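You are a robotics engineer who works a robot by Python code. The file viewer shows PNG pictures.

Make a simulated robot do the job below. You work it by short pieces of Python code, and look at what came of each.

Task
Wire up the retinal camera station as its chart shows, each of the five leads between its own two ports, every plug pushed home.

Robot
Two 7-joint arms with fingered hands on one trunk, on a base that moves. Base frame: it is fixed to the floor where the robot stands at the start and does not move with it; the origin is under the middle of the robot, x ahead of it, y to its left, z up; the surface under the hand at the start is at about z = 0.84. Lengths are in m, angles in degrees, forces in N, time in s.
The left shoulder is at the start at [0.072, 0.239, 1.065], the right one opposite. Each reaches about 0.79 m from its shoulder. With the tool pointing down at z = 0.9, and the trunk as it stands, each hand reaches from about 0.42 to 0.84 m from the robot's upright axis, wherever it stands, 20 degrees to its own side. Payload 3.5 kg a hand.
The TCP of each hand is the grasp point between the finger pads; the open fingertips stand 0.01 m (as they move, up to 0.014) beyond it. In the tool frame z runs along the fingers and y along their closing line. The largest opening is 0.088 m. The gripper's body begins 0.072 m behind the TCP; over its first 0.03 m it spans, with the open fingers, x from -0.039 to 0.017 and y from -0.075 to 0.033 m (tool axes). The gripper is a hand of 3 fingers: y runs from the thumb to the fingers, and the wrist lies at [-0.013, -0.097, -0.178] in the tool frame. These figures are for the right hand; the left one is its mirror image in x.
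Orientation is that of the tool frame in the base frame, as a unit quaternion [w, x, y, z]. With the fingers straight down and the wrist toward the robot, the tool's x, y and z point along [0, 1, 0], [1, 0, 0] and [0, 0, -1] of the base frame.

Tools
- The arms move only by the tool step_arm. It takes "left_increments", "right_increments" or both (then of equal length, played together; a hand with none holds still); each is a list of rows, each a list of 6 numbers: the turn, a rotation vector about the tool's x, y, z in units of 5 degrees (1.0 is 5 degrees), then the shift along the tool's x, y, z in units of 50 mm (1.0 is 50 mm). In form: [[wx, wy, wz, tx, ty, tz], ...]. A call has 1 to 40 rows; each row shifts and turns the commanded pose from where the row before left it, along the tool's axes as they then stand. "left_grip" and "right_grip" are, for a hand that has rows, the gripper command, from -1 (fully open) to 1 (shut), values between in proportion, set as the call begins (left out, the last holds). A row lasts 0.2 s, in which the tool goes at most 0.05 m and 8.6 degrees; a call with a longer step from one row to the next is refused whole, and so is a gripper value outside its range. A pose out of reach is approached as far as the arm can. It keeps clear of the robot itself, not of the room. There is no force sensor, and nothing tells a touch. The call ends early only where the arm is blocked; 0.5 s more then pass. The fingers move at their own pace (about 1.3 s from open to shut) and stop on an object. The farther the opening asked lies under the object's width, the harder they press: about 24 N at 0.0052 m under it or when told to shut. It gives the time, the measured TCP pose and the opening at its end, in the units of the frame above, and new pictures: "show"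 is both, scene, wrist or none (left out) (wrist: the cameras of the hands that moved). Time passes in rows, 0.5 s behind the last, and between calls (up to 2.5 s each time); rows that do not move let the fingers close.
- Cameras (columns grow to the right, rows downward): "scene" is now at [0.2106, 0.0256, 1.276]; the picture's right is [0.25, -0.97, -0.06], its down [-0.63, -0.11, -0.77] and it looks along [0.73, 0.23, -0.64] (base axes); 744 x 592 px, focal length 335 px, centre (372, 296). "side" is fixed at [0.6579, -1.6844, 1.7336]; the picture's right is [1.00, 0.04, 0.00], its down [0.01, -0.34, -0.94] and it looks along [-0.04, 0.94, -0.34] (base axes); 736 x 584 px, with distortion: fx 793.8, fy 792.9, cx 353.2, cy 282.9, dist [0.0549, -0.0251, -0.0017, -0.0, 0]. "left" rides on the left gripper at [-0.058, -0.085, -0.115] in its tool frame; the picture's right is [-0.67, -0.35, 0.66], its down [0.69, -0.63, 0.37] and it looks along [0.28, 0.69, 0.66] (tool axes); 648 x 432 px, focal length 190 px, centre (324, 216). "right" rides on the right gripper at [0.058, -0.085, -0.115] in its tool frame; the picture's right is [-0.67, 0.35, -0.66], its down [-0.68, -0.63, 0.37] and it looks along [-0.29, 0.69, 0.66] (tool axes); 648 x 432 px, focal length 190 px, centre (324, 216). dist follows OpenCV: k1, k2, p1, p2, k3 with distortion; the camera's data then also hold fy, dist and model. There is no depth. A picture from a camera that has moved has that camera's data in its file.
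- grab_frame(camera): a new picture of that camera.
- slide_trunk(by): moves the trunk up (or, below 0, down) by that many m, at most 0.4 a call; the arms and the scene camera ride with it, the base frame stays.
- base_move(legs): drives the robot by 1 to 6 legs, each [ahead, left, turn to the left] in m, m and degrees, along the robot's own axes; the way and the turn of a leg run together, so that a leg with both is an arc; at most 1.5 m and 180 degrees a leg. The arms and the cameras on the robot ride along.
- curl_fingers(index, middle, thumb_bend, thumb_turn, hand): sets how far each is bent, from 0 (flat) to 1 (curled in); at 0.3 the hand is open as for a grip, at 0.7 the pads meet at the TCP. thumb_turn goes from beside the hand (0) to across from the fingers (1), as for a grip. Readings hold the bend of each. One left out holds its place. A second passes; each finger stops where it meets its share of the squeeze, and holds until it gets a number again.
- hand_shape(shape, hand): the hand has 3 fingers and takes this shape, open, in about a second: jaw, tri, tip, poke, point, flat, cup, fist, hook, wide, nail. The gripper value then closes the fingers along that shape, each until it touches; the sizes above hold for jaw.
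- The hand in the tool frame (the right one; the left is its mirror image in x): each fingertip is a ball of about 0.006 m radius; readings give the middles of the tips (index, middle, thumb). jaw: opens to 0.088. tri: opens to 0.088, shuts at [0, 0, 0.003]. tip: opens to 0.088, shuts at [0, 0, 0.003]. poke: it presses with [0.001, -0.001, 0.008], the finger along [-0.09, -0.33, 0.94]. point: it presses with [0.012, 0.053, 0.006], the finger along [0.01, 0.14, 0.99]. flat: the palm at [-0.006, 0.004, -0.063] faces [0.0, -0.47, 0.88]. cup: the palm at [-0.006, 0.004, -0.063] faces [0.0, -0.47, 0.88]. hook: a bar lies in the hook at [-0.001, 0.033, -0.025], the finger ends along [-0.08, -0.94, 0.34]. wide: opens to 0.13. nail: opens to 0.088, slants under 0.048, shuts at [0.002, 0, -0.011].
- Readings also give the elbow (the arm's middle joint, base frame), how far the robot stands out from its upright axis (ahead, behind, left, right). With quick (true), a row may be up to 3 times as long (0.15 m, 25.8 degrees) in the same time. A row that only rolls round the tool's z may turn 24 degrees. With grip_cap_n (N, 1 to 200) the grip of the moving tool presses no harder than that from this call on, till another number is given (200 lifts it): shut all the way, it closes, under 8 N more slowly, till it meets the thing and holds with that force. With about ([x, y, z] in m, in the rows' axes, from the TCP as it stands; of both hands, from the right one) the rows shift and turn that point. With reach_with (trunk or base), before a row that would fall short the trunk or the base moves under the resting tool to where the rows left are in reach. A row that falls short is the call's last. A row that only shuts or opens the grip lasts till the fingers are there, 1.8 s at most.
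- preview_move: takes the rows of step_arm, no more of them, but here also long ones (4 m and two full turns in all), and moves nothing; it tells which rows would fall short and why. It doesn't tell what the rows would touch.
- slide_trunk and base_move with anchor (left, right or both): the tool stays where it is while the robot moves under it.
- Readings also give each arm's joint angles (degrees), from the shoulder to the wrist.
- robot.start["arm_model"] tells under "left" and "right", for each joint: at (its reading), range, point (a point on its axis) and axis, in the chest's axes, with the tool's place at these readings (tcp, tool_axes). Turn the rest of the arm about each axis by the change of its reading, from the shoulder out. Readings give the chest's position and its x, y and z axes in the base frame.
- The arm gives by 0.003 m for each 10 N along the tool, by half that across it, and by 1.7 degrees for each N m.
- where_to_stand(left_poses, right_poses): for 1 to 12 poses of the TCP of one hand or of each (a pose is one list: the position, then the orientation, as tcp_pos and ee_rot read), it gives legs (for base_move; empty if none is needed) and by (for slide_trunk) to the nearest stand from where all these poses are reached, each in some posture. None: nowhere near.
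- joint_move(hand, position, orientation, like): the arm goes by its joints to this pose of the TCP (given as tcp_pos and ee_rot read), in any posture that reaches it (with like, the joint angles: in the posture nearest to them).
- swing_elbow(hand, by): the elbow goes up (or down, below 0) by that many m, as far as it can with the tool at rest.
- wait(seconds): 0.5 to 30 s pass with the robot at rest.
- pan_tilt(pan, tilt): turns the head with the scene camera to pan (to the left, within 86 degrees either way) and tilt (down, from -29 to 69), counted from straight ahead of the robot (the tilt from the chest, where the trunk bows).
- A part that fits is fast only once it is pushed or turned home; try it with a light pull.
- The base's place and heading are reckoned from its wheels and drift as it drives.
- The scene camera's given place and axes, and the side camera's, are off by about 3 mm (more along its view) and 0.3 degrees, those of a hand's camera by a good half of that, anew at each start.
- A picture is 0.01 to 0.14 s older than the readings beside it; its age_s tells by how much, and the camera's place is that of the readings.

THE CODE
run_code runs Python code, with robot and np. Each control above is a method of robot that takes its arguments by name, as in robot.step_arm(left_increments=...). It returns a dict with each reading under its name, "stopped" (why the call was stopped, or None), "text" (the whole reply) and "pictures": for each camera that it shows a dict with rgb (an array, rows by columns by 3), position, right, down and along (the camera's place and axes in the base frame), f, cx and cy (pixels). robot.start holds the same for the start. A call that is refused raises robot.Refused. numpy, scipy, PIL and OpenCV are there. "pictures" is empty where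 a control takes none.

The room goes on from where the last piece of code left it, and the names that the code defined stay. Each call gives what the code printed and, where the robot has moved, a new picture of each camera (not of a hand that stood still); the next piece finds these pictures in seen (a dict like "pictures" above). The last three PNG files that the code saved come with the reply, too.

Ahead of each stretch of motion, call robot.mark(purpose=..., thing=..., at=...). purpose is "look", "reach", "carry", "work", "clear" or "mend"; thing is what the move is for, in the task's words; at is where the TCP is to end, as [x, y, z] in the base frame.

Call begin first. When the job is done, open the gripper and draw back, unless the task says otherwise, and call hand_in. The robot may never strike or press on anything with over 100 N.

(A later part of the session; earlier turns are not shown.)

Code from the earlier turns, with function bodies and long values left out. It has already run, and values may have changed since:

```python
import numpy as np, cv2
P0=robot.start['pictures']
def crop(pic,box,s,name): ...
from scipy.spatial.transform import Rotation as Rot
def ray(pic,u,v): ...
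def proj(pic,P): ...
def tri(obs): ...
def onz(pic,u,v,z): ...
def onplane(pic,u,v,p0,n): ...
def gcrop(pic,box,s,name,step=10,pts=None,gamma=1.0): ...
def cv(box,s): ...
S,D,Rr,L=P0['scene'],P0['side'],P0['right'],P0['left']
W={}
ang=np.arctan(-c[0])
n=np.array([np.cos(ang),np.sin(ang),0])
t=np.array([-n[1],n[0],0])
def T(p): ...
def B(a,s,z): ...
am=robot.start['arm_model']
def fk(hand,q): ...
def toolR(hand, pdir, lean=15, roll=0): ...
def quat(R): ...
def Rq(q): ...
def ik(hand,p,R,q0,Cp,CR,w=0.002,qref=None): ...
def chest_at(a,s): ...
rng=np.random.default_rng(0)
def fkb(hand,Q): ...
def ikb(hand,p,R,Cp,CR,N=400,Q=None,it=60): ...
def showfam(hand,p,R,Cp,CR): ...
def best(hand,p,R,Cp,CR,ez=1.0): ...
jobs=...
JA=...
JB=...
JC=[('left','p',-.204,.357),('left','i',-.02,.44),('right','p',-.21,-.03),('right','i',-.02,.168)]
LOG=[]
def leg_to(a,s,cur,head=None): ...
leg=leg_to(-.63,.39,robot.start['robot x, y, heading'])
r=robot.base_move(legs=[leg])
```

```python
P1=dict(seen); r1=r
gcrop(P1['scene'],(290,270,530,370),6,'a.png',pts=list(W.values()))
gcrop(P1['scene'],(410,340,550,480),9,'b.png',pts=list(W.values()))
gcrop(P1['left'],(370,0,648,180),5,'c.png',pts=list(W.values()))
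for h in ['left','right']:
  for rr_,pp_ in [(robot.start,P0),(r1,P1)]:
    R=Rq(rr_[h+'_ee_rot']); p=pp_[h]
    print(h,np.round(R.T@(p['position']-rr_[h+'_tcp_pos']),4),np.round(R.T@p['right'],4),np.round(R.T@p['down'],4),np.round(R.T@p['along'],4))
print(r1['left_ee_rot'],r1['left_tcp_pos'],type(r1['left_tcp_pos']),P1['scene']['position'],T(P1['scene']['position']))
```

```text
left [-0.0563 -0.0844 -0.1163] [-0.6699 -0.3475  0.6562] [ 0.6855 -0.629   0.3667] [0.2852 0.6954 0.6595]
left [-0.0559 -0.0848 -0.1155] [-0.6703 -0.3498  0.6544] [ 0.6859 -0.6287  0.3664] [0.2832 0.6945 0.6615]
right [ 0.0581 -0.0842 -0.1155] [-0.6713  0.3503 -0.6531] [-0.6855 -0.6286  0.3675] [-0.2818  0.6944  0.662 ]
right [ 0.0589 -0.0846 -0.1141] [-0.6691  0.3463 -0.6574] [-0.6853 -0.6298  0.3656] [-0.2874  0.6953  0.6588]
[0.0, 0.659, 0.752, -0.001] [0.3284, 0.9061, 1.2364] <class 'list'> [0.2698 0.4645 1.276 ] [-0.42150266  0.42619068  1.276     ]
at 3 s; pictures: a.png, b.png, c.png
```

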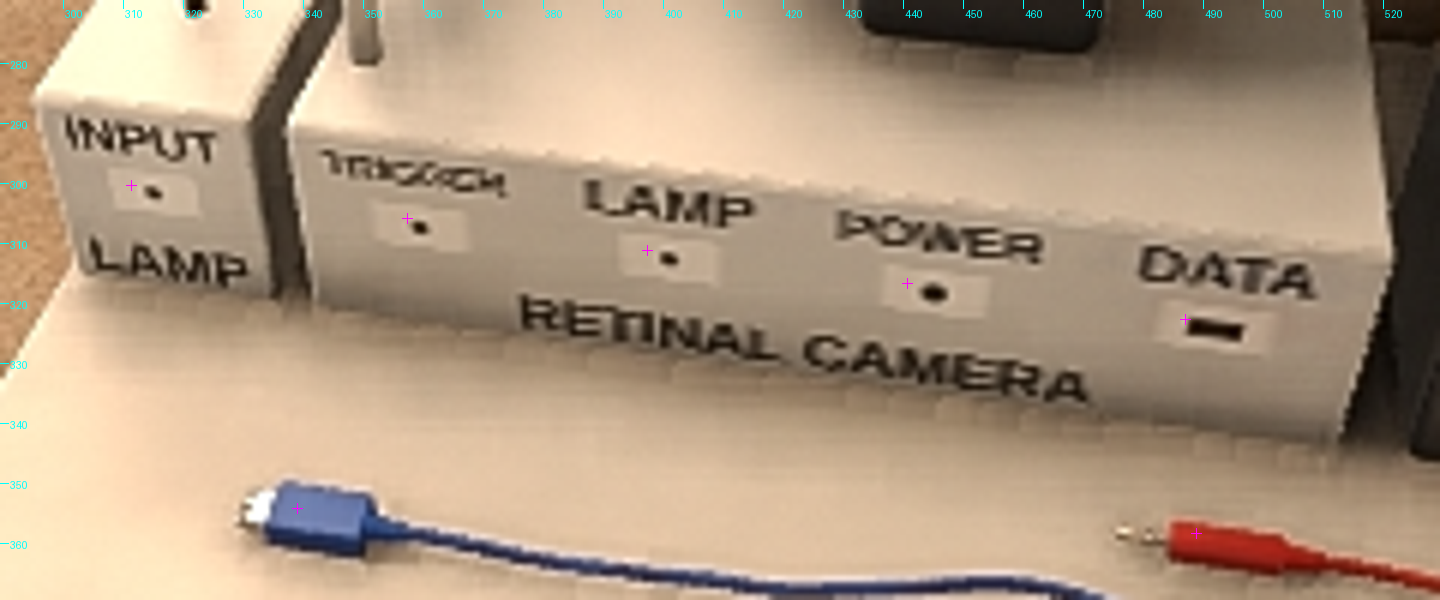

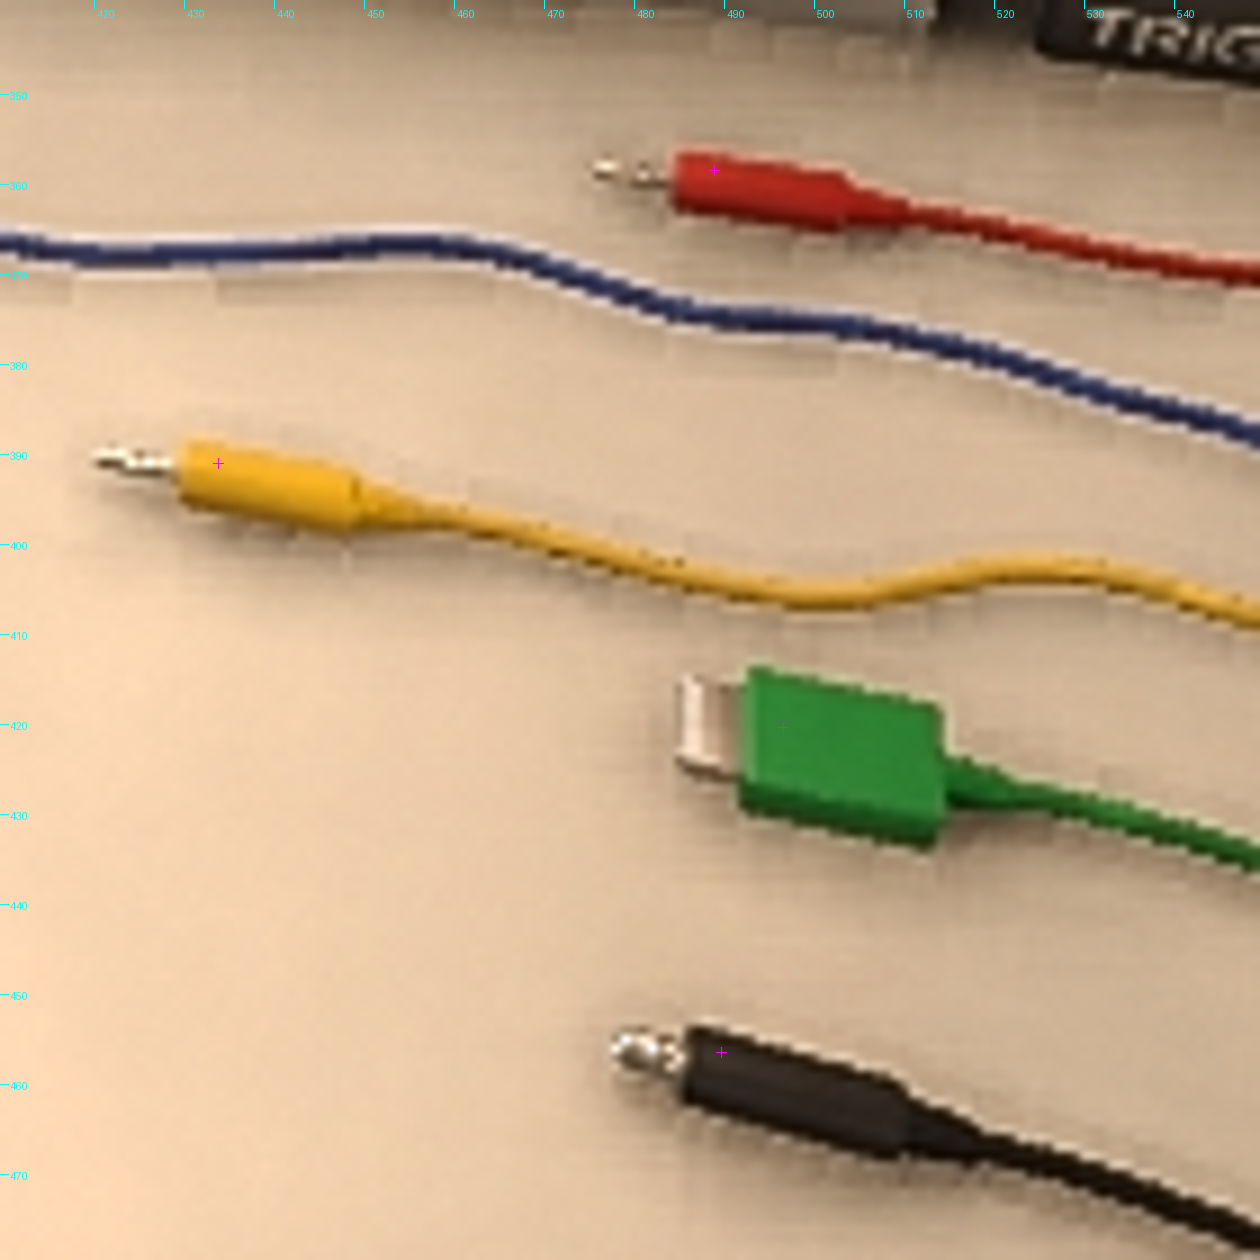

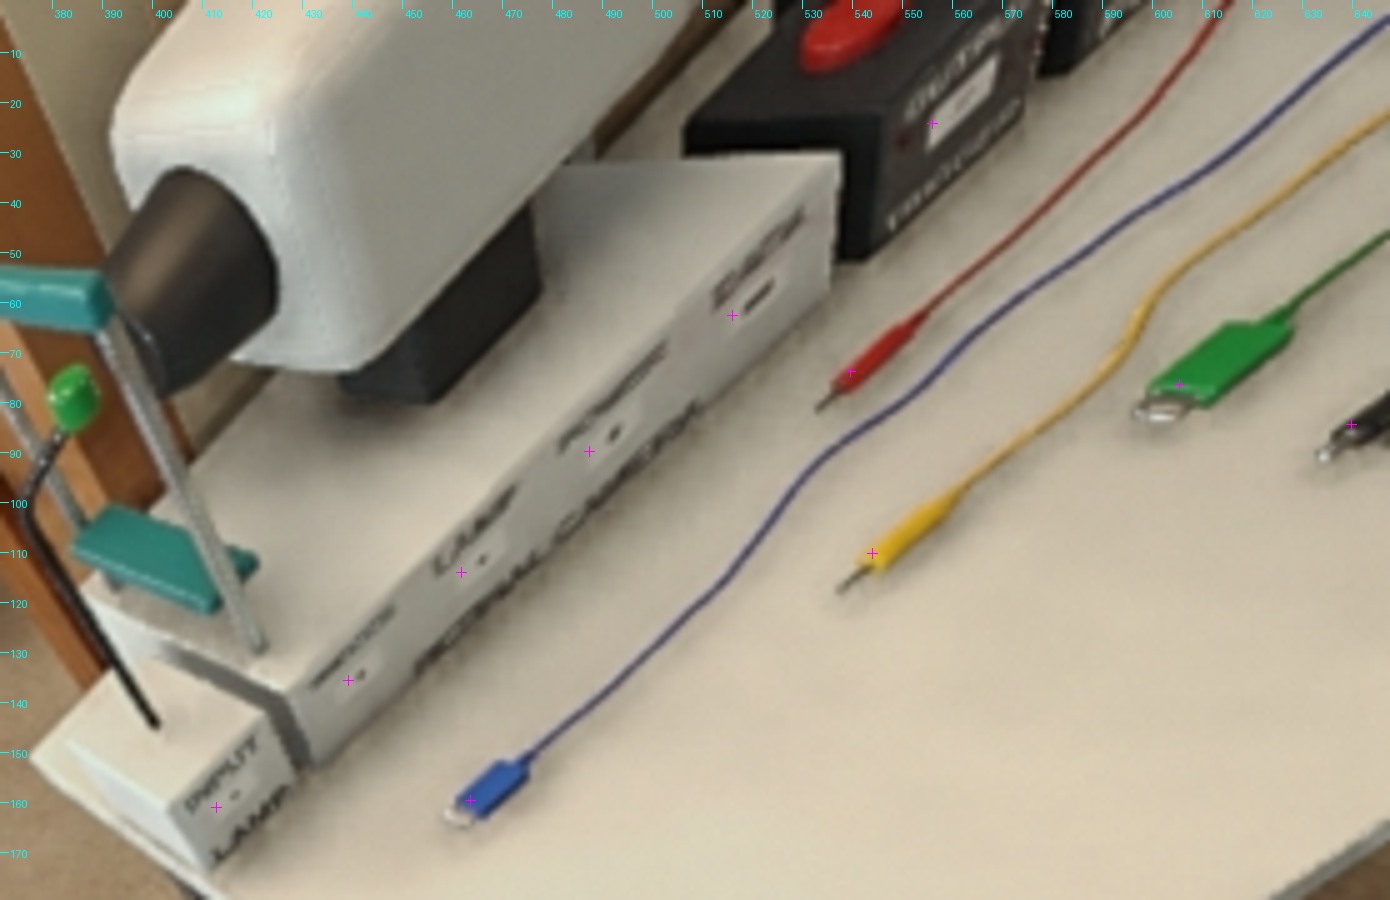

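```python
S1,L1,R1p=P1['scene'],P1['left'],P1['right']
c9=cv((410,340),9); c6=cv((290,270),6); l5=cv((370,0),5)
def dims(nm,pic,pl,z):
    ps=[T(onz(pic,*p,z)) for p in pl]; print(nm,[np.round(p[:2],4).tolist() for p in ps],np.round(np.linalg.norm(np.diff(ps,axis=0),axis=1),4))
dims('red',S1,[c9(592,167),c9(675,181),c9(843,203),c9(908,213)],.845)
dims('redw',S1,[c9(760,160),c9(756,222)],.845)
dims('yel',S1,[c9(92,459),c9(181,472),c9(356,501),c9(428,514)],.845)
dims('blk',S1,[c9(612,1046),c9(686,1064),c9(900,1120),c9(982,1143)],.846)
dims('grn top',S1,[c9(748,666),c9(943,706),c9(940,824),c9(741,783),c9(748,666)],.850)
dims('grn tip',S1,[c9(682,673),c9(745,686),c9(741,772),c9(678,758),c9(682,673)],.847)
dims('blue',S1,[c6(279,480),c6(374,495),c6(362,540),c6(267,526),c6(279,480)],.849)
def blob(pic,uv,rad=3,dark=True,it=3):
    g=pic['rgb'].astype(float).mean(2); u,v=uv
    for i in range(it):
        U,V=np.meshgrid(np.arange(int(u)-12,int(u)+13),np.arange(int(v)-12,int(v)+13))
        ru,rv=(rad,rad) if np.isscalar(rad) else rad
        m=((U-u)/ru)**2+((V-v)/rv)**2<=1; m&=(U>=0)&(V>=0)&(U<g.shape[1])&(V<g.shape[0])
        x=g[V[m],U[m]]; bg=np.percentile(x,65); w=np.clip(bg-x-0.15*(bg-x.min()),0,None)
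        u=(w*U[m]).sum()/w.sum(); v=(w*V[m]).sum()/w.sum()
    return np.array([u,v])
for nm,a,b,rad in [('lamp',c6(153,192),l5(235,795),3),('ctrig',c6(420,228),l5(361,676),3),('clamp',c6(669,258),l5(483,559),3),('cpow',c6(934,292),l5(614,433),3.5),('cdata',c6(1214,329),l5(758,297),(7,4))]:
    ua=blob(S1,a,rad); p,e=tri([(S1,*ua),(L1,*b)]); print(nm,np.round(ua,2),np.round(T(p),4),e)
print(T(tri([(S1,*c9(675,181)),(L1,*l5(838,389))])[0]),T(tri([(S1,*c9(181,472)),(L1,*l5(869,565))])[0]))
print('bulb',T(tri([(S1,312,170),(L1,*l5(73,398)),(R1p,227,135)])[0]))
```

```text
red [[-0.049, 0.3776], [-0.0493, 0.3634], [-0.0485, 0.3352], [-0.0486, 0.3245]] [0.0142 0.0282 0.0107]
redw [[-0.0415, 0.349], [-0.0558, 0.3499]] [0.0143]
yel [[-0.1277, 0.4554], [-0.1271, 0.4409], [-0.1266, 0.4127], [-0.1267, 0.4013]] [0.0145 0.0281 0.0114]
blk [[-0.2076, 0.3715], [-0.2079, 0.3616], [-0.2092, 0.3338], [-0.21, 0.3234]] [0.0099 0.0279 0.0104]
grn top [[-0.1467, 0.3532], [-0.1473, 0.3255], [-0.1666, 0.327], [-0.1663, 0.3545], [-0.1467, 0.3532]] [0.0278 0.0194 0.0275 0.0196]
grn tip [[-0.148, 0.3624], [-0.1482, 0.3532], [-0.1627, 0.354], [-0.1624, 0.3629], [-0.148, 0.3624]] [0.0092 0.0145 0.009  0.0144]
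blue [[-0.08, 0.6034], [-0.0799, 0.5755], [-0.0958, 0.574], [-0.0964, 0.6012], [-0.08, 0.6034]] [0.0279 0.0159 0.0272 0.0165]
lamp [315.04 301.66] [-0.0051  0.6657  0.8816] [array([0., 0.]), array([-0., -0.])]
ctrig [359.52 307.5 ] [-0.0048  0.5811  0.881 ] [array([0. , 0.1]), array([-0., -0.])]
clamp [400.98 312.67] [-0.0056  0.5064  0.8824] [array([ 0. , -0.1]), array([0., 0.])]
cpow [445.2 318.4] [-0.0048  0.4317  0.882 ] [array([ 0.1, -0.2]), array([0.1, 0.1])]
cdata [492.02 324.47] [-0.0046  0.3572  0.8815] [array([ 0.1, -0.2]), array([0. , 0.1])]
[-0.04672051  0.36296684  0.8421717 ] [-0.12715218  0.44086137  0.84508663]
bulb [0.01391275 0.63565326 1.11462435]
at 3 s; pictures: none, as the robot has not moved
```

```python
def tips(r,h):
    R=Rq(r[h+'_ee_rot']); return [np.array(r[h+'_tcp_pos'])+R@np.array(x) for x in r[h+'_fingertips']]
gcrop(P1['left'],(240,170,390,345),7,'a.png',pts=tips(r1,'left'),gamma=0.55)
gcrop(P0['right'],(260,170,410,345),7,'b.png',pts=tips(robot.start,'right'),gamma=0.55)
```

```text
at 3 s; pictures: a.png, b.png
```

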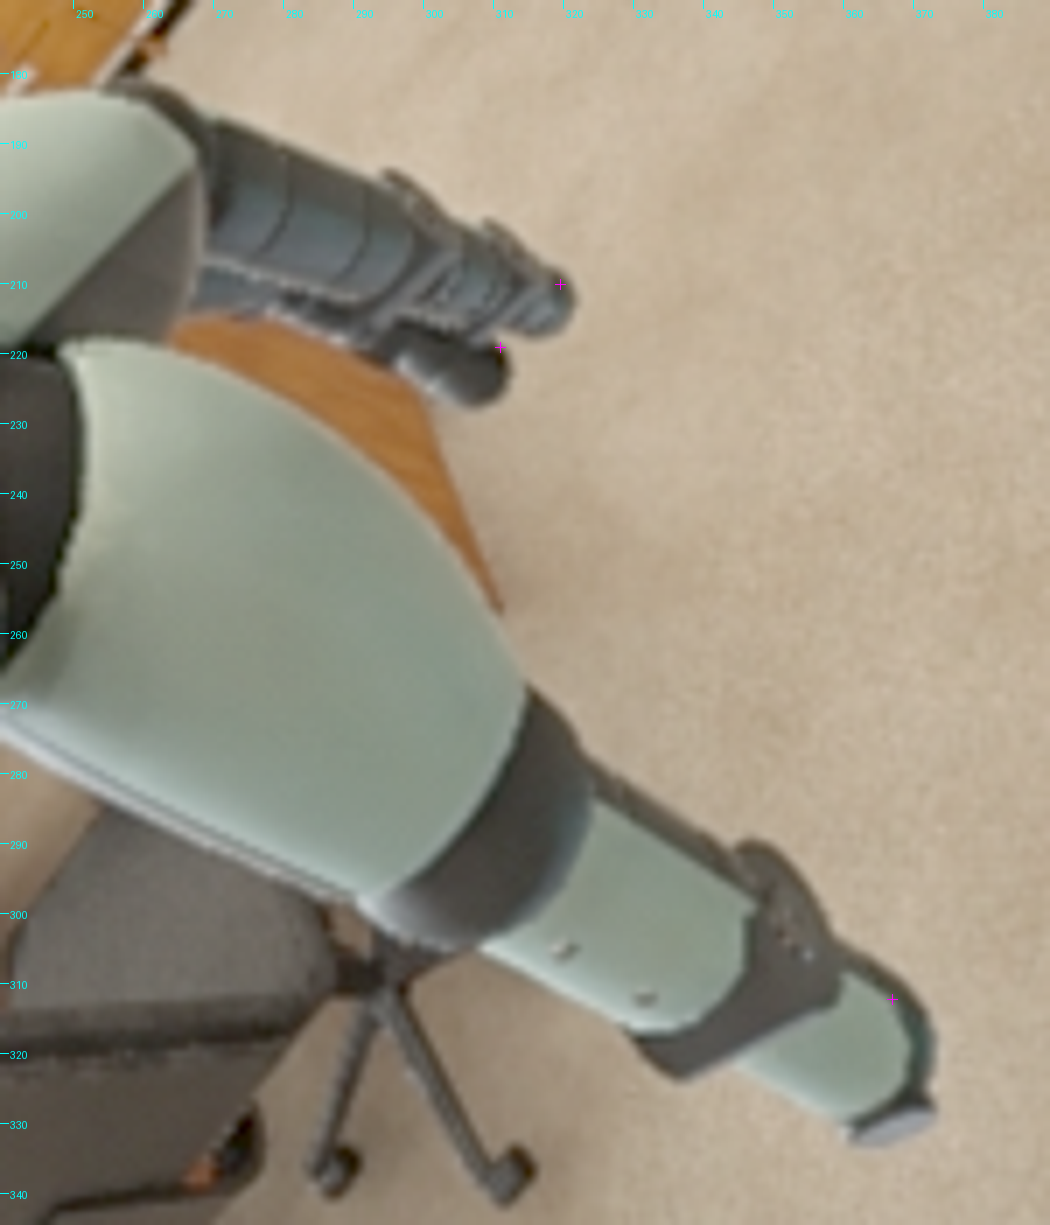

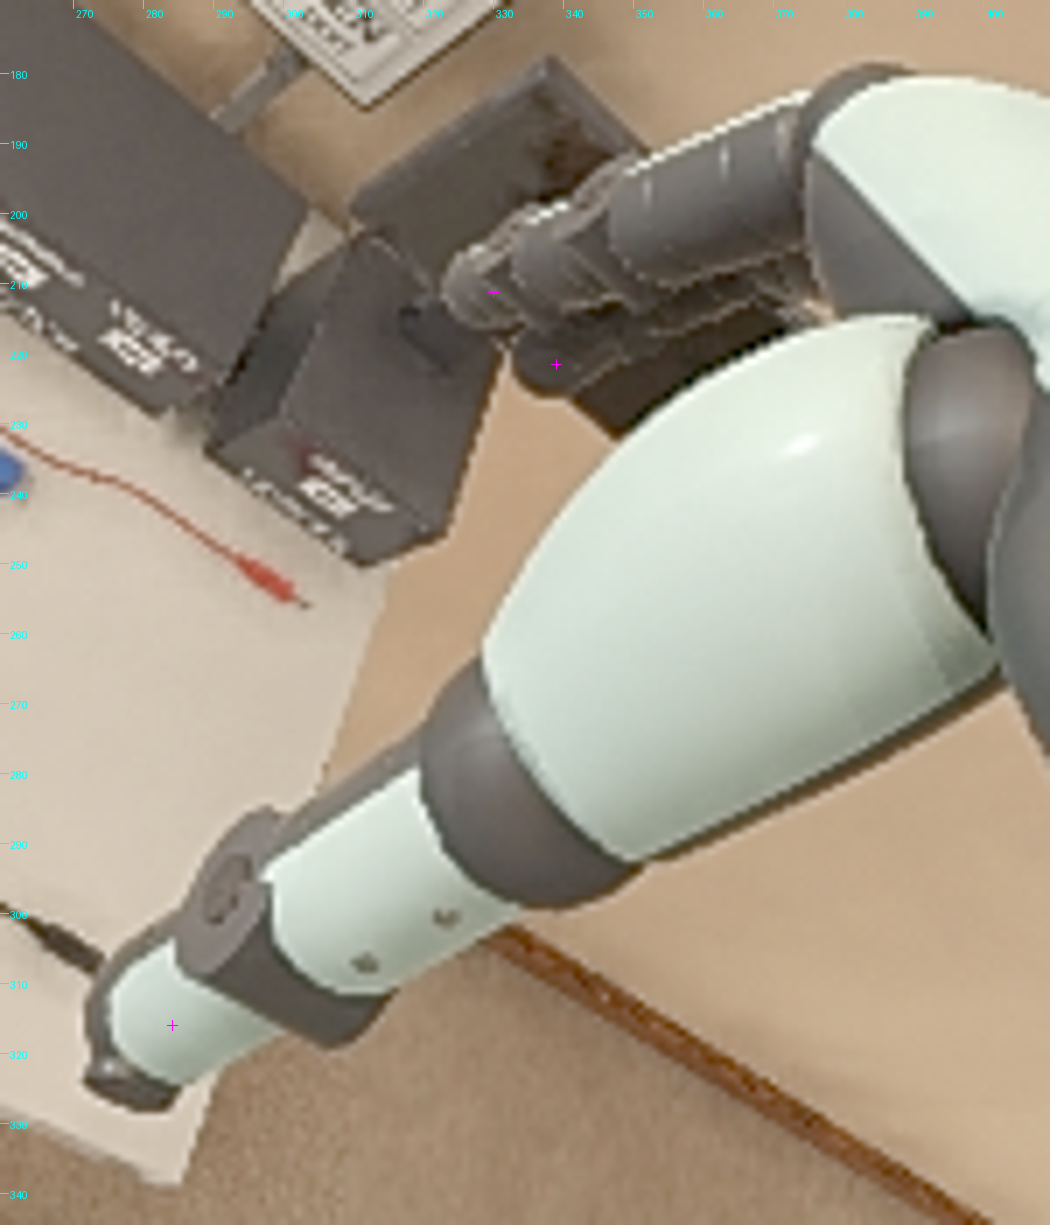

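```python
def chest(r): return np.array(r['chest position']),np.array(r['chest axes']).T
C1,R1=chest(r1)
for pre in [B(-.10,.36,.96)]:
  for lean in [8]:
    Rp=toolR('left',t,lean)
    q,el,mg=best('left',pre,Rp,C1,R1,ez=1.03); print(q,el,mg)
    q0=np.array(r1['left_joint angles'])
    for u in np.linspace(0,1,11):
        p,R,pt,_=fk('left',q0+(q-q0)*u)
        print(round(u,1),np.round(T(C1+R1@p),3),'wrist',np.round(T(C1+R1@pt[5]),3),'elbow',np.round(T(C1+R1@pt[3]),3),'z',np.round(R1@R[:,2],2))
```

```text
[  93   19  -50   94  102 -151  132] [-0.228  0.612  1.03 ] 12
0.0 [-0.308  0.855  1.24 ] wrist [-0.405  0.868  1.417] elbow [-0.537  0.924  1.168] z [ 0.  0. -1.]
0.1 [-0.314  0.914  1.197] wrist [-0.411  0.924  1.375] elbow [-0.556  0.937  1.127] z [ 0.02 -0.12 -0.99]
0.2 [-0.307  0.955  1.135] wrist [-0.399  0.973  1.315] elbow [-0.557  0.944  1.077] z [ 0.03 -0.27 -0.96]
0.3 [-0.281  0.966  1.061] wrist [-0.363  1.002  1.243] elbow [-0.538  0.942  1.024] z [ 0.02 -0.42 -0.91]
0.4 [-0.235  0.941  0.99 ] wrist [-0.302  0.997  1.173] elbow [-0.5    0.929  0.975] z [-0.03 -0.53 -0.85]
0.5 [-0.178  0.88   0.935] wrist [-0.227  0.951  1.119] elbow [-0.447  0.903  0.94 ] z [-0.11 -0.59 -0.8 ]
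0.6 [-0.122  0.788  0.905] wrist [-0.153  0.863  1.091] elbow [-0.386  0.863  0.922] z [-0.22 -0.58 -0.78]
0.7 [-0.082  0.678  0.899] wrist [-0.102  0.743  1.091] elbow [-0.326  0.811  0.924] z [-0.31 -0.49 -0.82]
0.8 [-0.065  0.563  0.913] wrist [-0.09   0.604  1.11 ] elbow [-0.275  0.75   0.946] z [-0.33 -0.32 -0.89]
0.9 [-0.073  0.455  0.936] wrist [-0.123  0.467  1.132] elbow [-0.241  0.683  0.983] z [-0.24 -0.09 -0.97]
1.0 [-0.099  0.363  0.958] wrist [-0.194  0.35   1.137] elbow [-0.228  0.614  1.029] z [-0.03  0.14 -0.99]
at 3 s; pictures: none, as the robot has not moved
```

```python
for pre,ez,yaw in [(B(-.12,.38,.98),1.10,0),(B(-.12,.40,.99),1.13,0)]:
    Rp=toolR('left',t,8)
    q,el,mg=best('left',pre,Rp,C1,R1,ez=ez); print(q,el,mg)
    q0=np.array(r1['left_joint angles'])
    for u in np.linspace(0,1,11)[3:]:
        p,R,pt,_=fk('left',q0+(q-q0)*u)
        print(round(u,1),np.round(T(C1+R1@p),3),'wrist',np.round(T(C1+R1@pt[5]),3),'elbow',np.round(T(C1+R1@pt[3]),3),'z',np.round(R1@R[:,2],2))
```

```text
[ 104   30  -62  102  109 -138  134] [-0.225  0.649  1.101] 26
0.3 [-0.263  0.93   1.083] wrist [-0.348  0.973  1.262] elbow [-0.526  0.943  1.039] z [ 0.02 -0.42 -0.91]
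0.4 [-0.216  0.898  1.026] wrist [-0.288  0.96   1.205] elbow [-0.486  0.932  0.999] z [-0.03 -0.53 -0.85]
0.5 [-0.163  0.834  0.985] wrist [-0.219  0.91   1.164] elbow [-0.432  0.91   0.971] z [-0.1  -0.58 -0.81]
0.6 [-0.117  0.744  0.964] wrist [-0.157  0.823  1.147] elbow [-0.372  0.874  0.962] z [-0.2  -0.56 -0.8 ]
0.7 [-0.089  0.64   0.961] wrist [-0.121  0.708  1.149] elbow [-0.313  0.828  0.973] z [-0.27 -0.47 -0.84]
0.8 [-0.085  0.536  0.968] wrist [-0.121  0.582  1.162] elbow [-0.266  0.773  1.003] z [-0.28 -0.3  -0.91]
0.9 [-0.099  0.447  0.975] wrist [-0.158  0.463  1.168] elbow [-0.235  0.712  1.047] z [-0.19 -0.09 -0.98]
1.0 [-0.119  0.382  0.978] wrist [-0.218  0.368  1.155] elbow [-0.225  0.65   1.099] z [-0.01  0.15 -0.99]
[ 108   36  -66  104  110 -131  131] [-0.23   0.672  1.128] 33
0.3 [-0.258  0.917  1.094] wrist [-0.343  0.961  1.273] elbow [-0.522  0.943  1.048] z [ 0.02 -0.41 -0.91]
0.4 [-0.211  0.885  1.043] wrist [-0.286  0.947  1.221] elbow [-0.482  0.934  1.011] z [-0.02 -0.51 -0.86]
0.5 [-0.16   0.822  1.006] wrist [-0.22   0.898  1.184] elbow [-0.429  0.914  0.988] z [-0.1  -0.56 -0.82]
0.6 [-0.117  0.736  0.987] wrist [-0.163  0.814  1.169] elbow [-0.371  0.882  0.982] z [-0.18 -0.55 -0.82]
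0.7 [-0.093  0.637  0.983] wrist [-0.13   0.705  1.17 ] elbow [-0.315  0.839  0.995] z [-0.25 -0.46 -0.85]
0.8 [-0.089  0.541  0.986] wrist [-0.13   0.587  1.179] elbow [-0.269  0.788  1.027] z [-0.26 -0.3  -0.92]
0.9 [-0.101  0.46   0.989] wrist [-0.163  0.477  1.181] elbow [-0.239  0.731  1.073] z [-0.18 -0.09 -0.98]
1.0 [-0.115  0.405  0.989] wrist [-0.213  0.39   1.166] elbow [-0.23   0.674  1.127] z [-0.02  0.14 -0.99]
at 3 s; pictures: none, as the robot has not moved
```

```python
robot.mark(purpose='reach',thing='red lead, left plug',at=B(-.049,.344,.85).tolist())
r=robot.joint_move(hand='left',position=pre.tolist(),orientation=quat(Rp),like=[float(x) for x in q]); print(r['text'])
```

```text
clock: 7.3
left_tcp_pos: [0.5745, 0.4765, 0.9875]
left_ee_rot: [-0.054, 0.66, 0.748, 0.045]
left_grip_width: 0.088
left_shape: jaw
left_bend: [0.3, 0.3, 0.3, 0.97]
left_fingertips: [[-0.0045, 0.0487, 0.0019], [0.0089, 0.05, 0.0031], [0.0002, -0.0501, 0.0011]]
left_joint angles: [111.3, 37.3, -68.8, 105.1, 110.5, -126.4, 129.5]
left_elbow: [0.4288, 0.7352, 1.1419]
right_tcp_pos: [0.4974, 0.5132, 1.3094]
right_ee_rot: [-0.002, 0.659, 0.752, -0.002]
right_grip_width: 0.0878
right_shape: jaw
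right_bend: [0.3, 0.3, 0.3, 0.97]
right_fingertips: [[0.0052, 0.0492, 0.0016], [-0.0094, 0.0498, 0.0028], [-0.0007, -0.0501, 0.0009]]
right_joint angles: [166.5, 34.4, -94.1, 61.5, -103.3, 118.0, -159.2]
right_elbow: [0.3241, 0.2417, 1.358]
trunk travel left (down, up): [-0.15, 0.305]
robot x, y, heading: [0.0621, 0.4114, 7.4]
stands out: [0.578, 0.234, 0.325, 0.286]
chest position: [0.1123, 0.4168, 1.066]
chest axes: [[0.9606, 0.1263, -0.2475], [-0.1304, 0.9915, -0.0003], [0.2454, 0.0326, 0.9689]]
head pan, tilt: [14.7, 26.2]
at 7 s; pictures: scene, left, side
```

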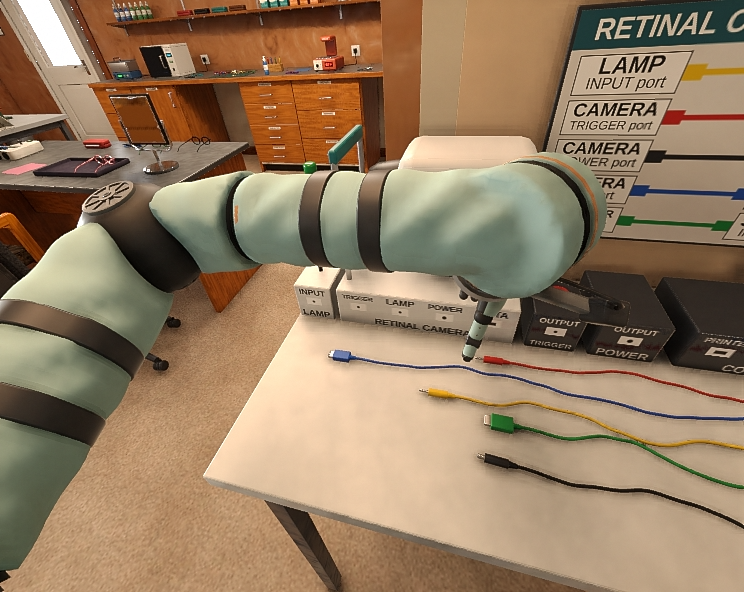

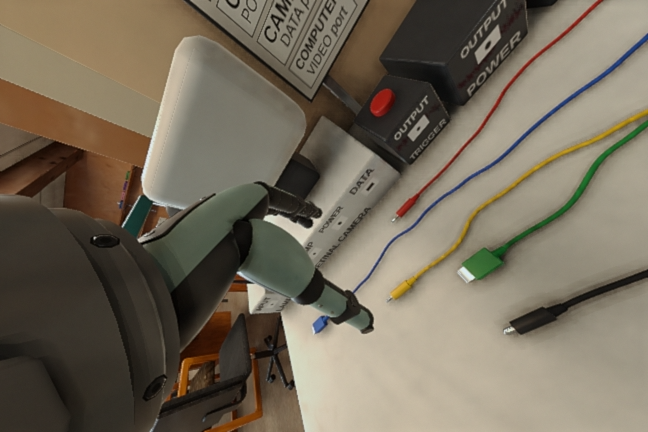

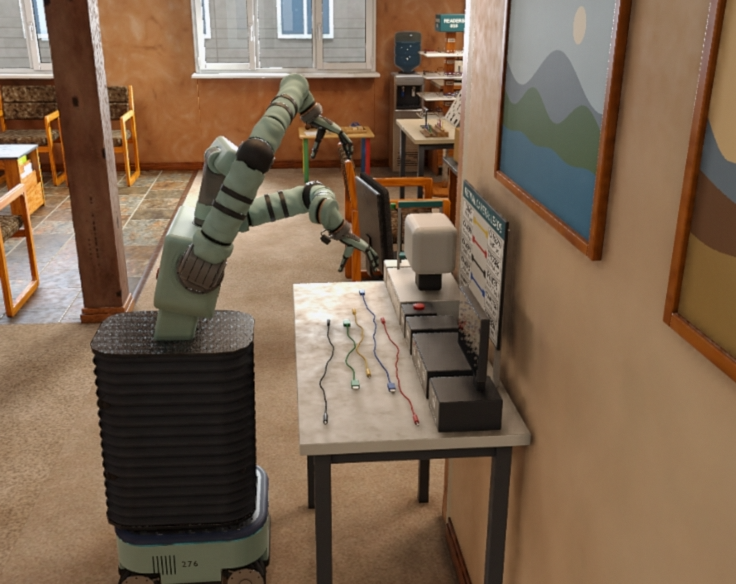

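```python
from scipy.spatial.transform import Slerp
from scipy.interpolate import CubicSpline, PchipInterpolator
CMD={'left':[pre.copy(),Rp.copy()]}
OBS=[]
def rows_from(p,R,poses):
    rows=[]
    for p2,R2 in poses:
        w=Rot.from_matrix(R.T@R2).as_rotvec(); tt=R.T@(p2-p)
        rows.append([float(x) for x in np.r_[np.degrees(w)/5,tt/0.05]]); p,R=p2,R2
    return rows
def plan(hand,wps,v=0.03,w=7.0,N=None,ease=True):
    p0,R0=CMD[hand]; P=[p0]+[np.array(x[0],float) for x in wps]; Rs=[R0]
    for x in wps: Rs.append(Rs[-1] if x[1] is None else x[1])
    d=[max(np.linalg.norm(P[i+1]-P[i])/v,np.degrees(Rot.from_matrix(Rs[i].T@Rs[i+1]).magnitude())/w,1e-3) for i in range(len(wps))]
    u=np.r_[0,np.cumsum(d)]; sp=PchipInterpolator(u,np.array(P)); sl=Slerp(u,Rot.from_matrix(np.array(Rs)))
    M=N or max(1,int(np.ceil(u[-1]+(1.0 if ease and u[-1]>1 else 0))))
    while True:
        wt=np.ones(M)
        if ease and M>=3: wt[0]=wt[-1]=0.5
        uu=np.minimum(np.cumsum(wt)/wt.sum()*u[-1],u[-1])
        poses=[(sp(x),sl(x).as_matrix()) for x in uu]; rows=rows_from(p0,R0,poses); A=np.array(rows)
        if np.linalg.norm(A[:,3:],axis=1).max()<0.97 and np.linalg.norm(A[:,:3],axis=1).max()<1.7: return rows,poses
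        M+=1
def status(r,hand):
    p=np.array(r[hand+'_tcp_pos']); R=Rq(r[hand+'_ee_rot']); pc,Rc=CMD[hand]
    print(hand,'t',r['clock'],'stop',r['stopped'],'tcp',np.round(T(p),4),'err mm',np.round((T(p)-T(pc))*1000,1),'rot err',np.round(np.degrees(Rot.from_matrix(Rc.T@R).as_rotvec()),2),'w',r[hand+'_grip_width'],'\n   q',r[hand+'_joint angles'],'elbow',np.round(T(r[hand+'_elbow']),3),'\n   tips',r[hand+'_fingertips'],'bend',r[hand+'_bend'])
def go(hand,wps,grip=None,show='none',hold=0,cap=None,**kw):
    global r
    rows,poses=plan(hand,wps,**kw) if wps else ([],[tuple(CMD[hand])])
    rows=rows+[[0.]*6]*hold
    a={hand+'_increments':rows}
    if grip is not None: a[hand+'_grip']=float(grip)
    if cap is not None: a['grip_cap_n']=cap
    if show!='none': a['show']=show
    r=robot.step_arm(**a); CMD[hand]=[poses[-1][0],poses[-1][1]]; status(r,hand)
    if r['stopped']: print(r['text'])
    LOG.append(r); return r
def gv(w): return 1-2*w/0.088
P2=dict(seen); r2=r
r=robot.hand_shape(shape='nail',hand='left'); status(r,'left')
r=go('left',[(B(-.056,.345,.885),toolR('left',t,4))],grip=gv(0.022),hold=1)
```

```text
left t 8.2 stop None tcp [-0.1201  0.3994  0.9894] err mm [-0.1 -0.6 -0.6] rot err [ 0.21 -0.1   0.21] w 0.088 
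   q [111.4, 37.3, -68.8, 105.1, 110.6, -126.4, 129.6] elbow [-0.234  0.676  1.143] 
   tips [[-0.0003, 0.0498, 0.0027], [0.0079, -0.0024, -0.0355], [0.0002, -0.0501, 0.0011]] bend [0.3, 0.9, 0.33, 0.97]
left t 10.7 stop None tcp [-0.0579  0.3432  0.8844] err mm [-1.9 -1.8 -0.6] rot err [-0.1   0.22 -0.12] w 0.0216 
   q [98.5, 23.1, -69.5, 86.1, 84.2, -111.2, 116.0] elbow [-0.223  0.622  1.052] 
   tips [[-0.002, 0.0168, -0.0098], [0.0067, -0.0039, -0.039], [-0.0023, -0.0177, -0.0102]] bend [0.71, 0.93, 0.5, 1.0]
at 11 s; pictures: scene, left, side
```

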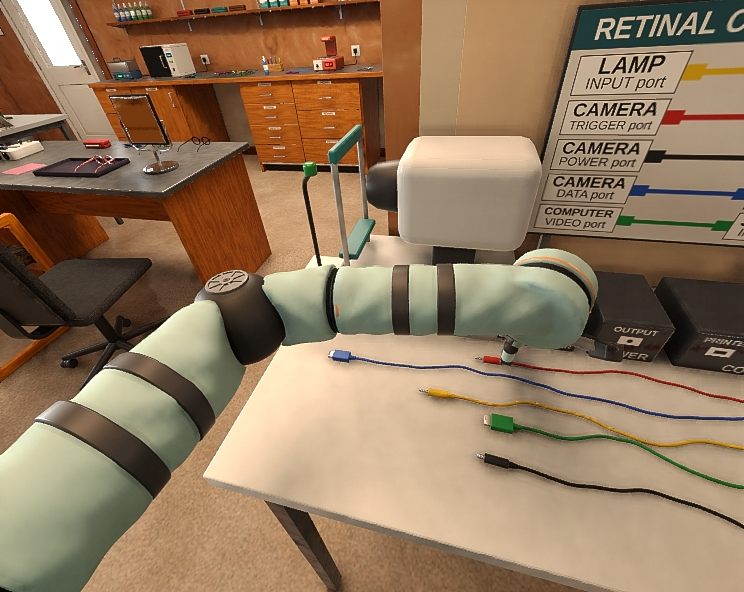

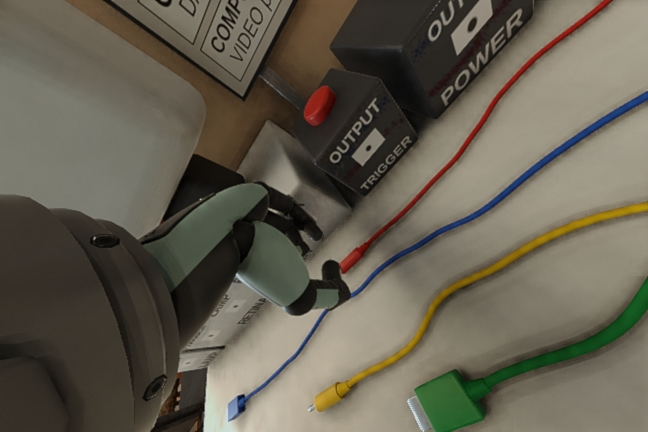

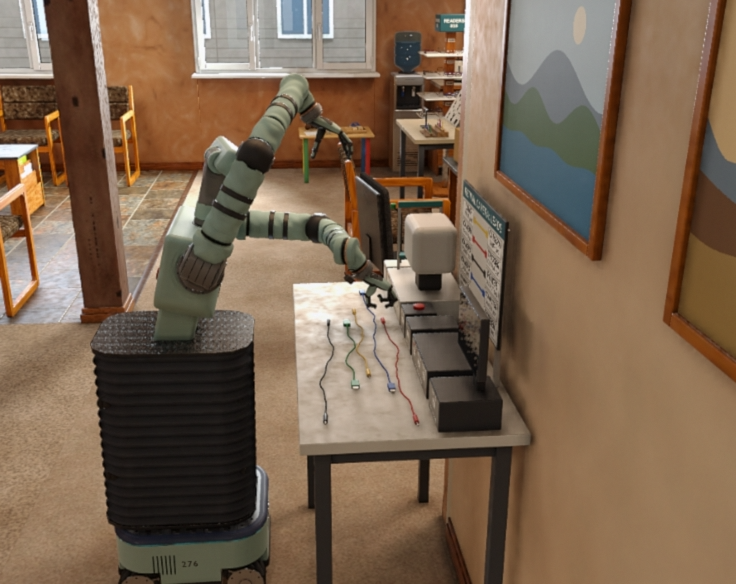

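```python
P3=dict(seen); r3=r
gcrop(P3['left'],(240,170,400,330),7,'a.png',pts=tips(r3,'left'),gamma=0.55)
gcrop(P3['side'],(335,235,415,335),11,'b.png',pts=tips(r3,'left'),gamma=0.7)
for rr_,pp_ in [(r2,P2),(r3,P3)]:
    h='left';R=Rq(rr_[h+'_ee_rot']); p=pp_[h]
    print(h,np.round(R.T@(p['position']-rr_[h+'_tcp_pos']),4),np.round(R.T@p['right'],4),np.round(R.T@p['down'],4),np.round(R.T@p['along'],4))
g=[robot.grab_frame(camera='left') for i in range(2)]
print(g[0]['text'])
for x in g: print(x['pictures']['left']['position'],x['left_tcp_pos'] if 'left_tcp_pos' in x else None)
print(P3['left']['position'],np.abs(g[0]['pictures']['left']['rgb'].astype(float)-g[1]['pictures']['left']['rgb']).mean())
```

```text
left [-0.0567 -0.085  -0.1164] [-0.6713 -0.3491  0.6538] [ 0.6846 -0.6302  0.3664] [0.2841 0.6936 0.662 ]
left [-0.0572 -0.0837 -0.1147] [-0.6706 -0.3492  0.6546] [ 0.685  -0.6301  0.3657] [0.2847 0.6937 0.6617]
taken
[0.5663 0.3529 0.9944] None
[0.5663 0.3529 0.9944] None
[0.5663 0.3529 0.9944] 11.22074212200884
at 11 s; pictures: a.png, b.png
```

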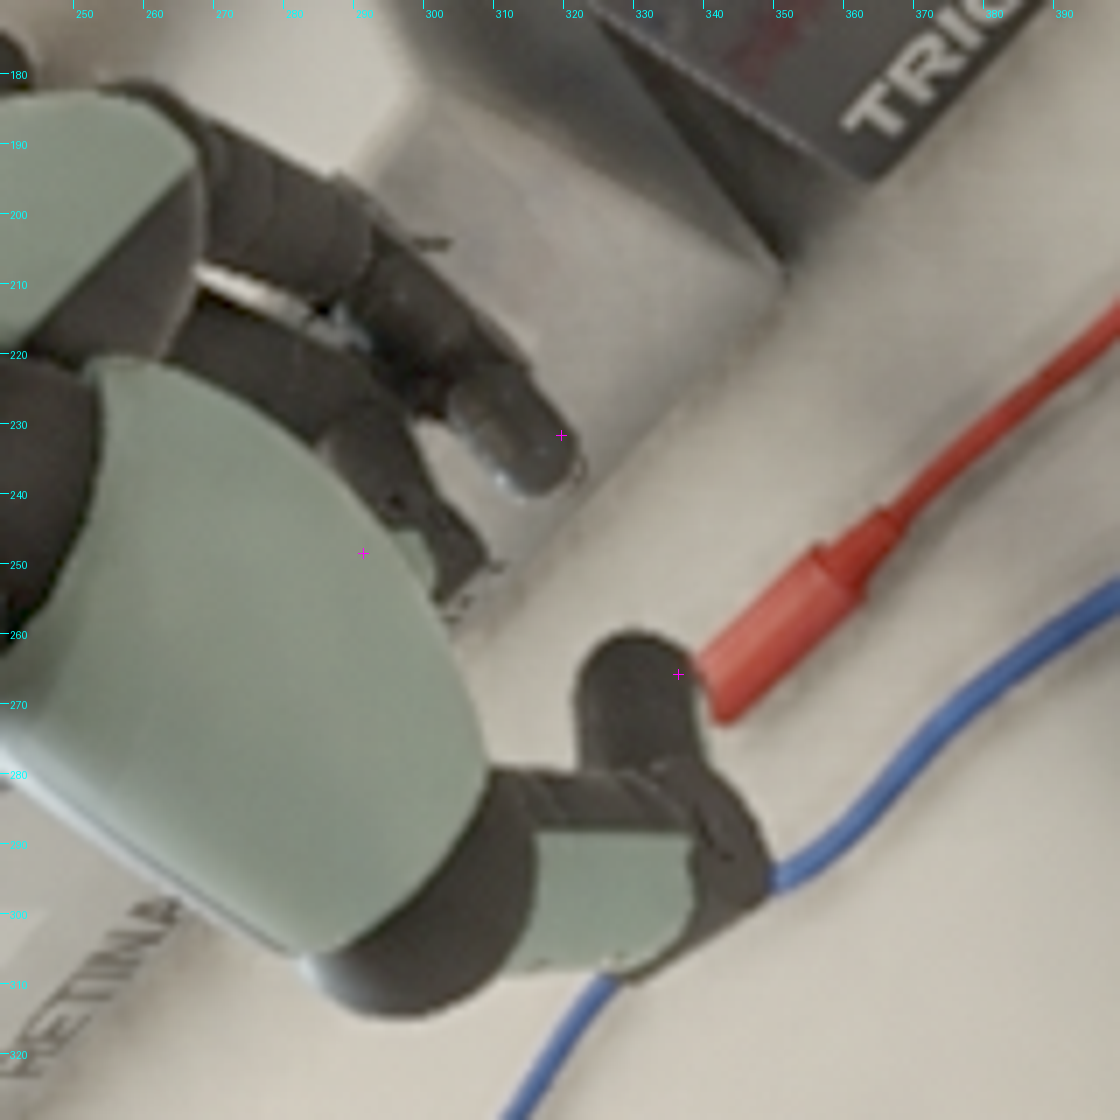

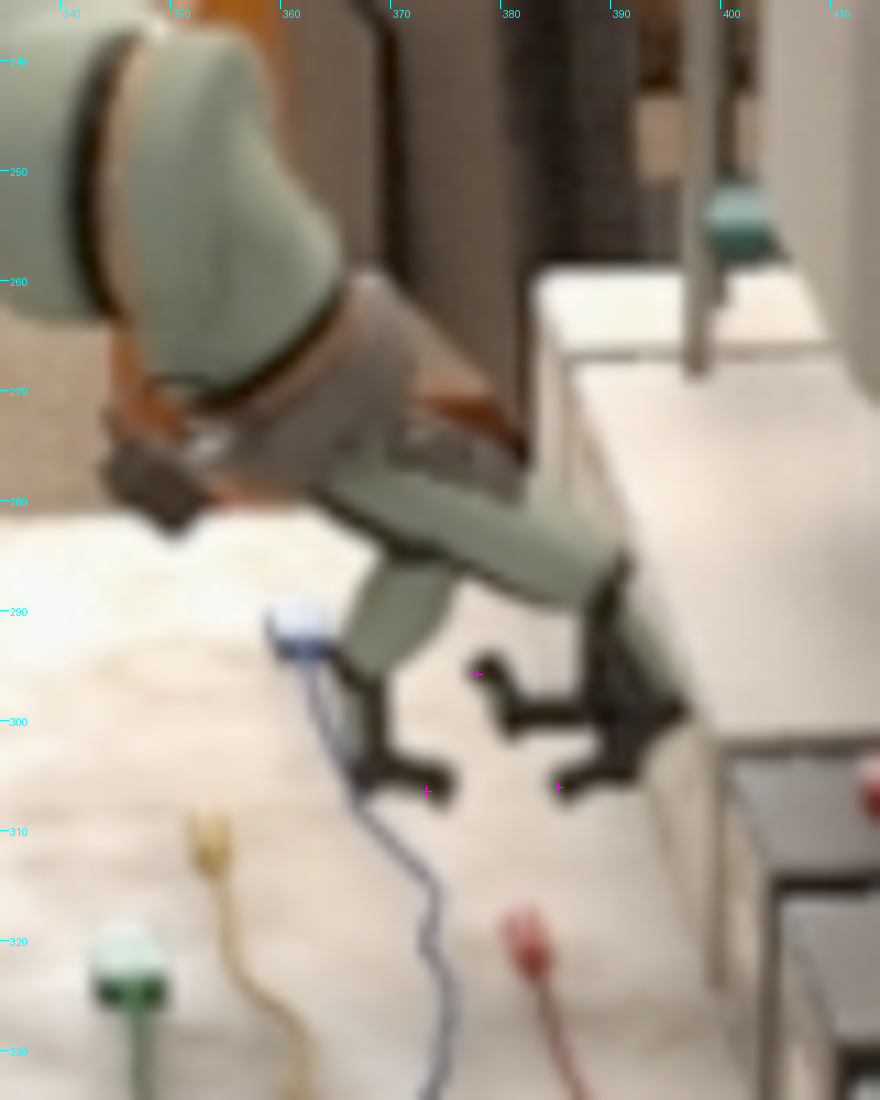

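```python
r=robot.curl_fingers(index=0.6,middle=0.6,thumb_bend=0.6,thumb_turn=0.97,hand='left'); status(r,'left'); r4=r
P4={k:robot.grab_frame(camera=k)['pictures'][k] for k in ['left','side']}
gcrop(P4['left'],(240,170,400,330),7,'a.png',pts=tips(r4,'left'),gamma=0.55)
gcrop(P4['side'],(335,235,415,335),11,'b.png',pts=tips(r4,'left'),gamma=0.7)
```

```text
left t 12.0 stop None tcp [-0.0579  0.3431  0.8843] err mm [-1.9 -1.9 -0.7] rot err [-0.02  0.14 -0.12] w 0.007 
   q [98.5, 23.1, -69.5, 86.1, 84.3, -111.2, 116.0] elbow [-0.223  0.622  1.052] 
   tips [[-0.0049, 0.0078, -0.0031], [0.008, 0.0053, -0.0165], [-0.004, -0.0127, -0.0002]] bend [0.72, 0.77, 0.51, 1.0]
at 12 s; pictures: scene, left, side, a.png, b.png
```

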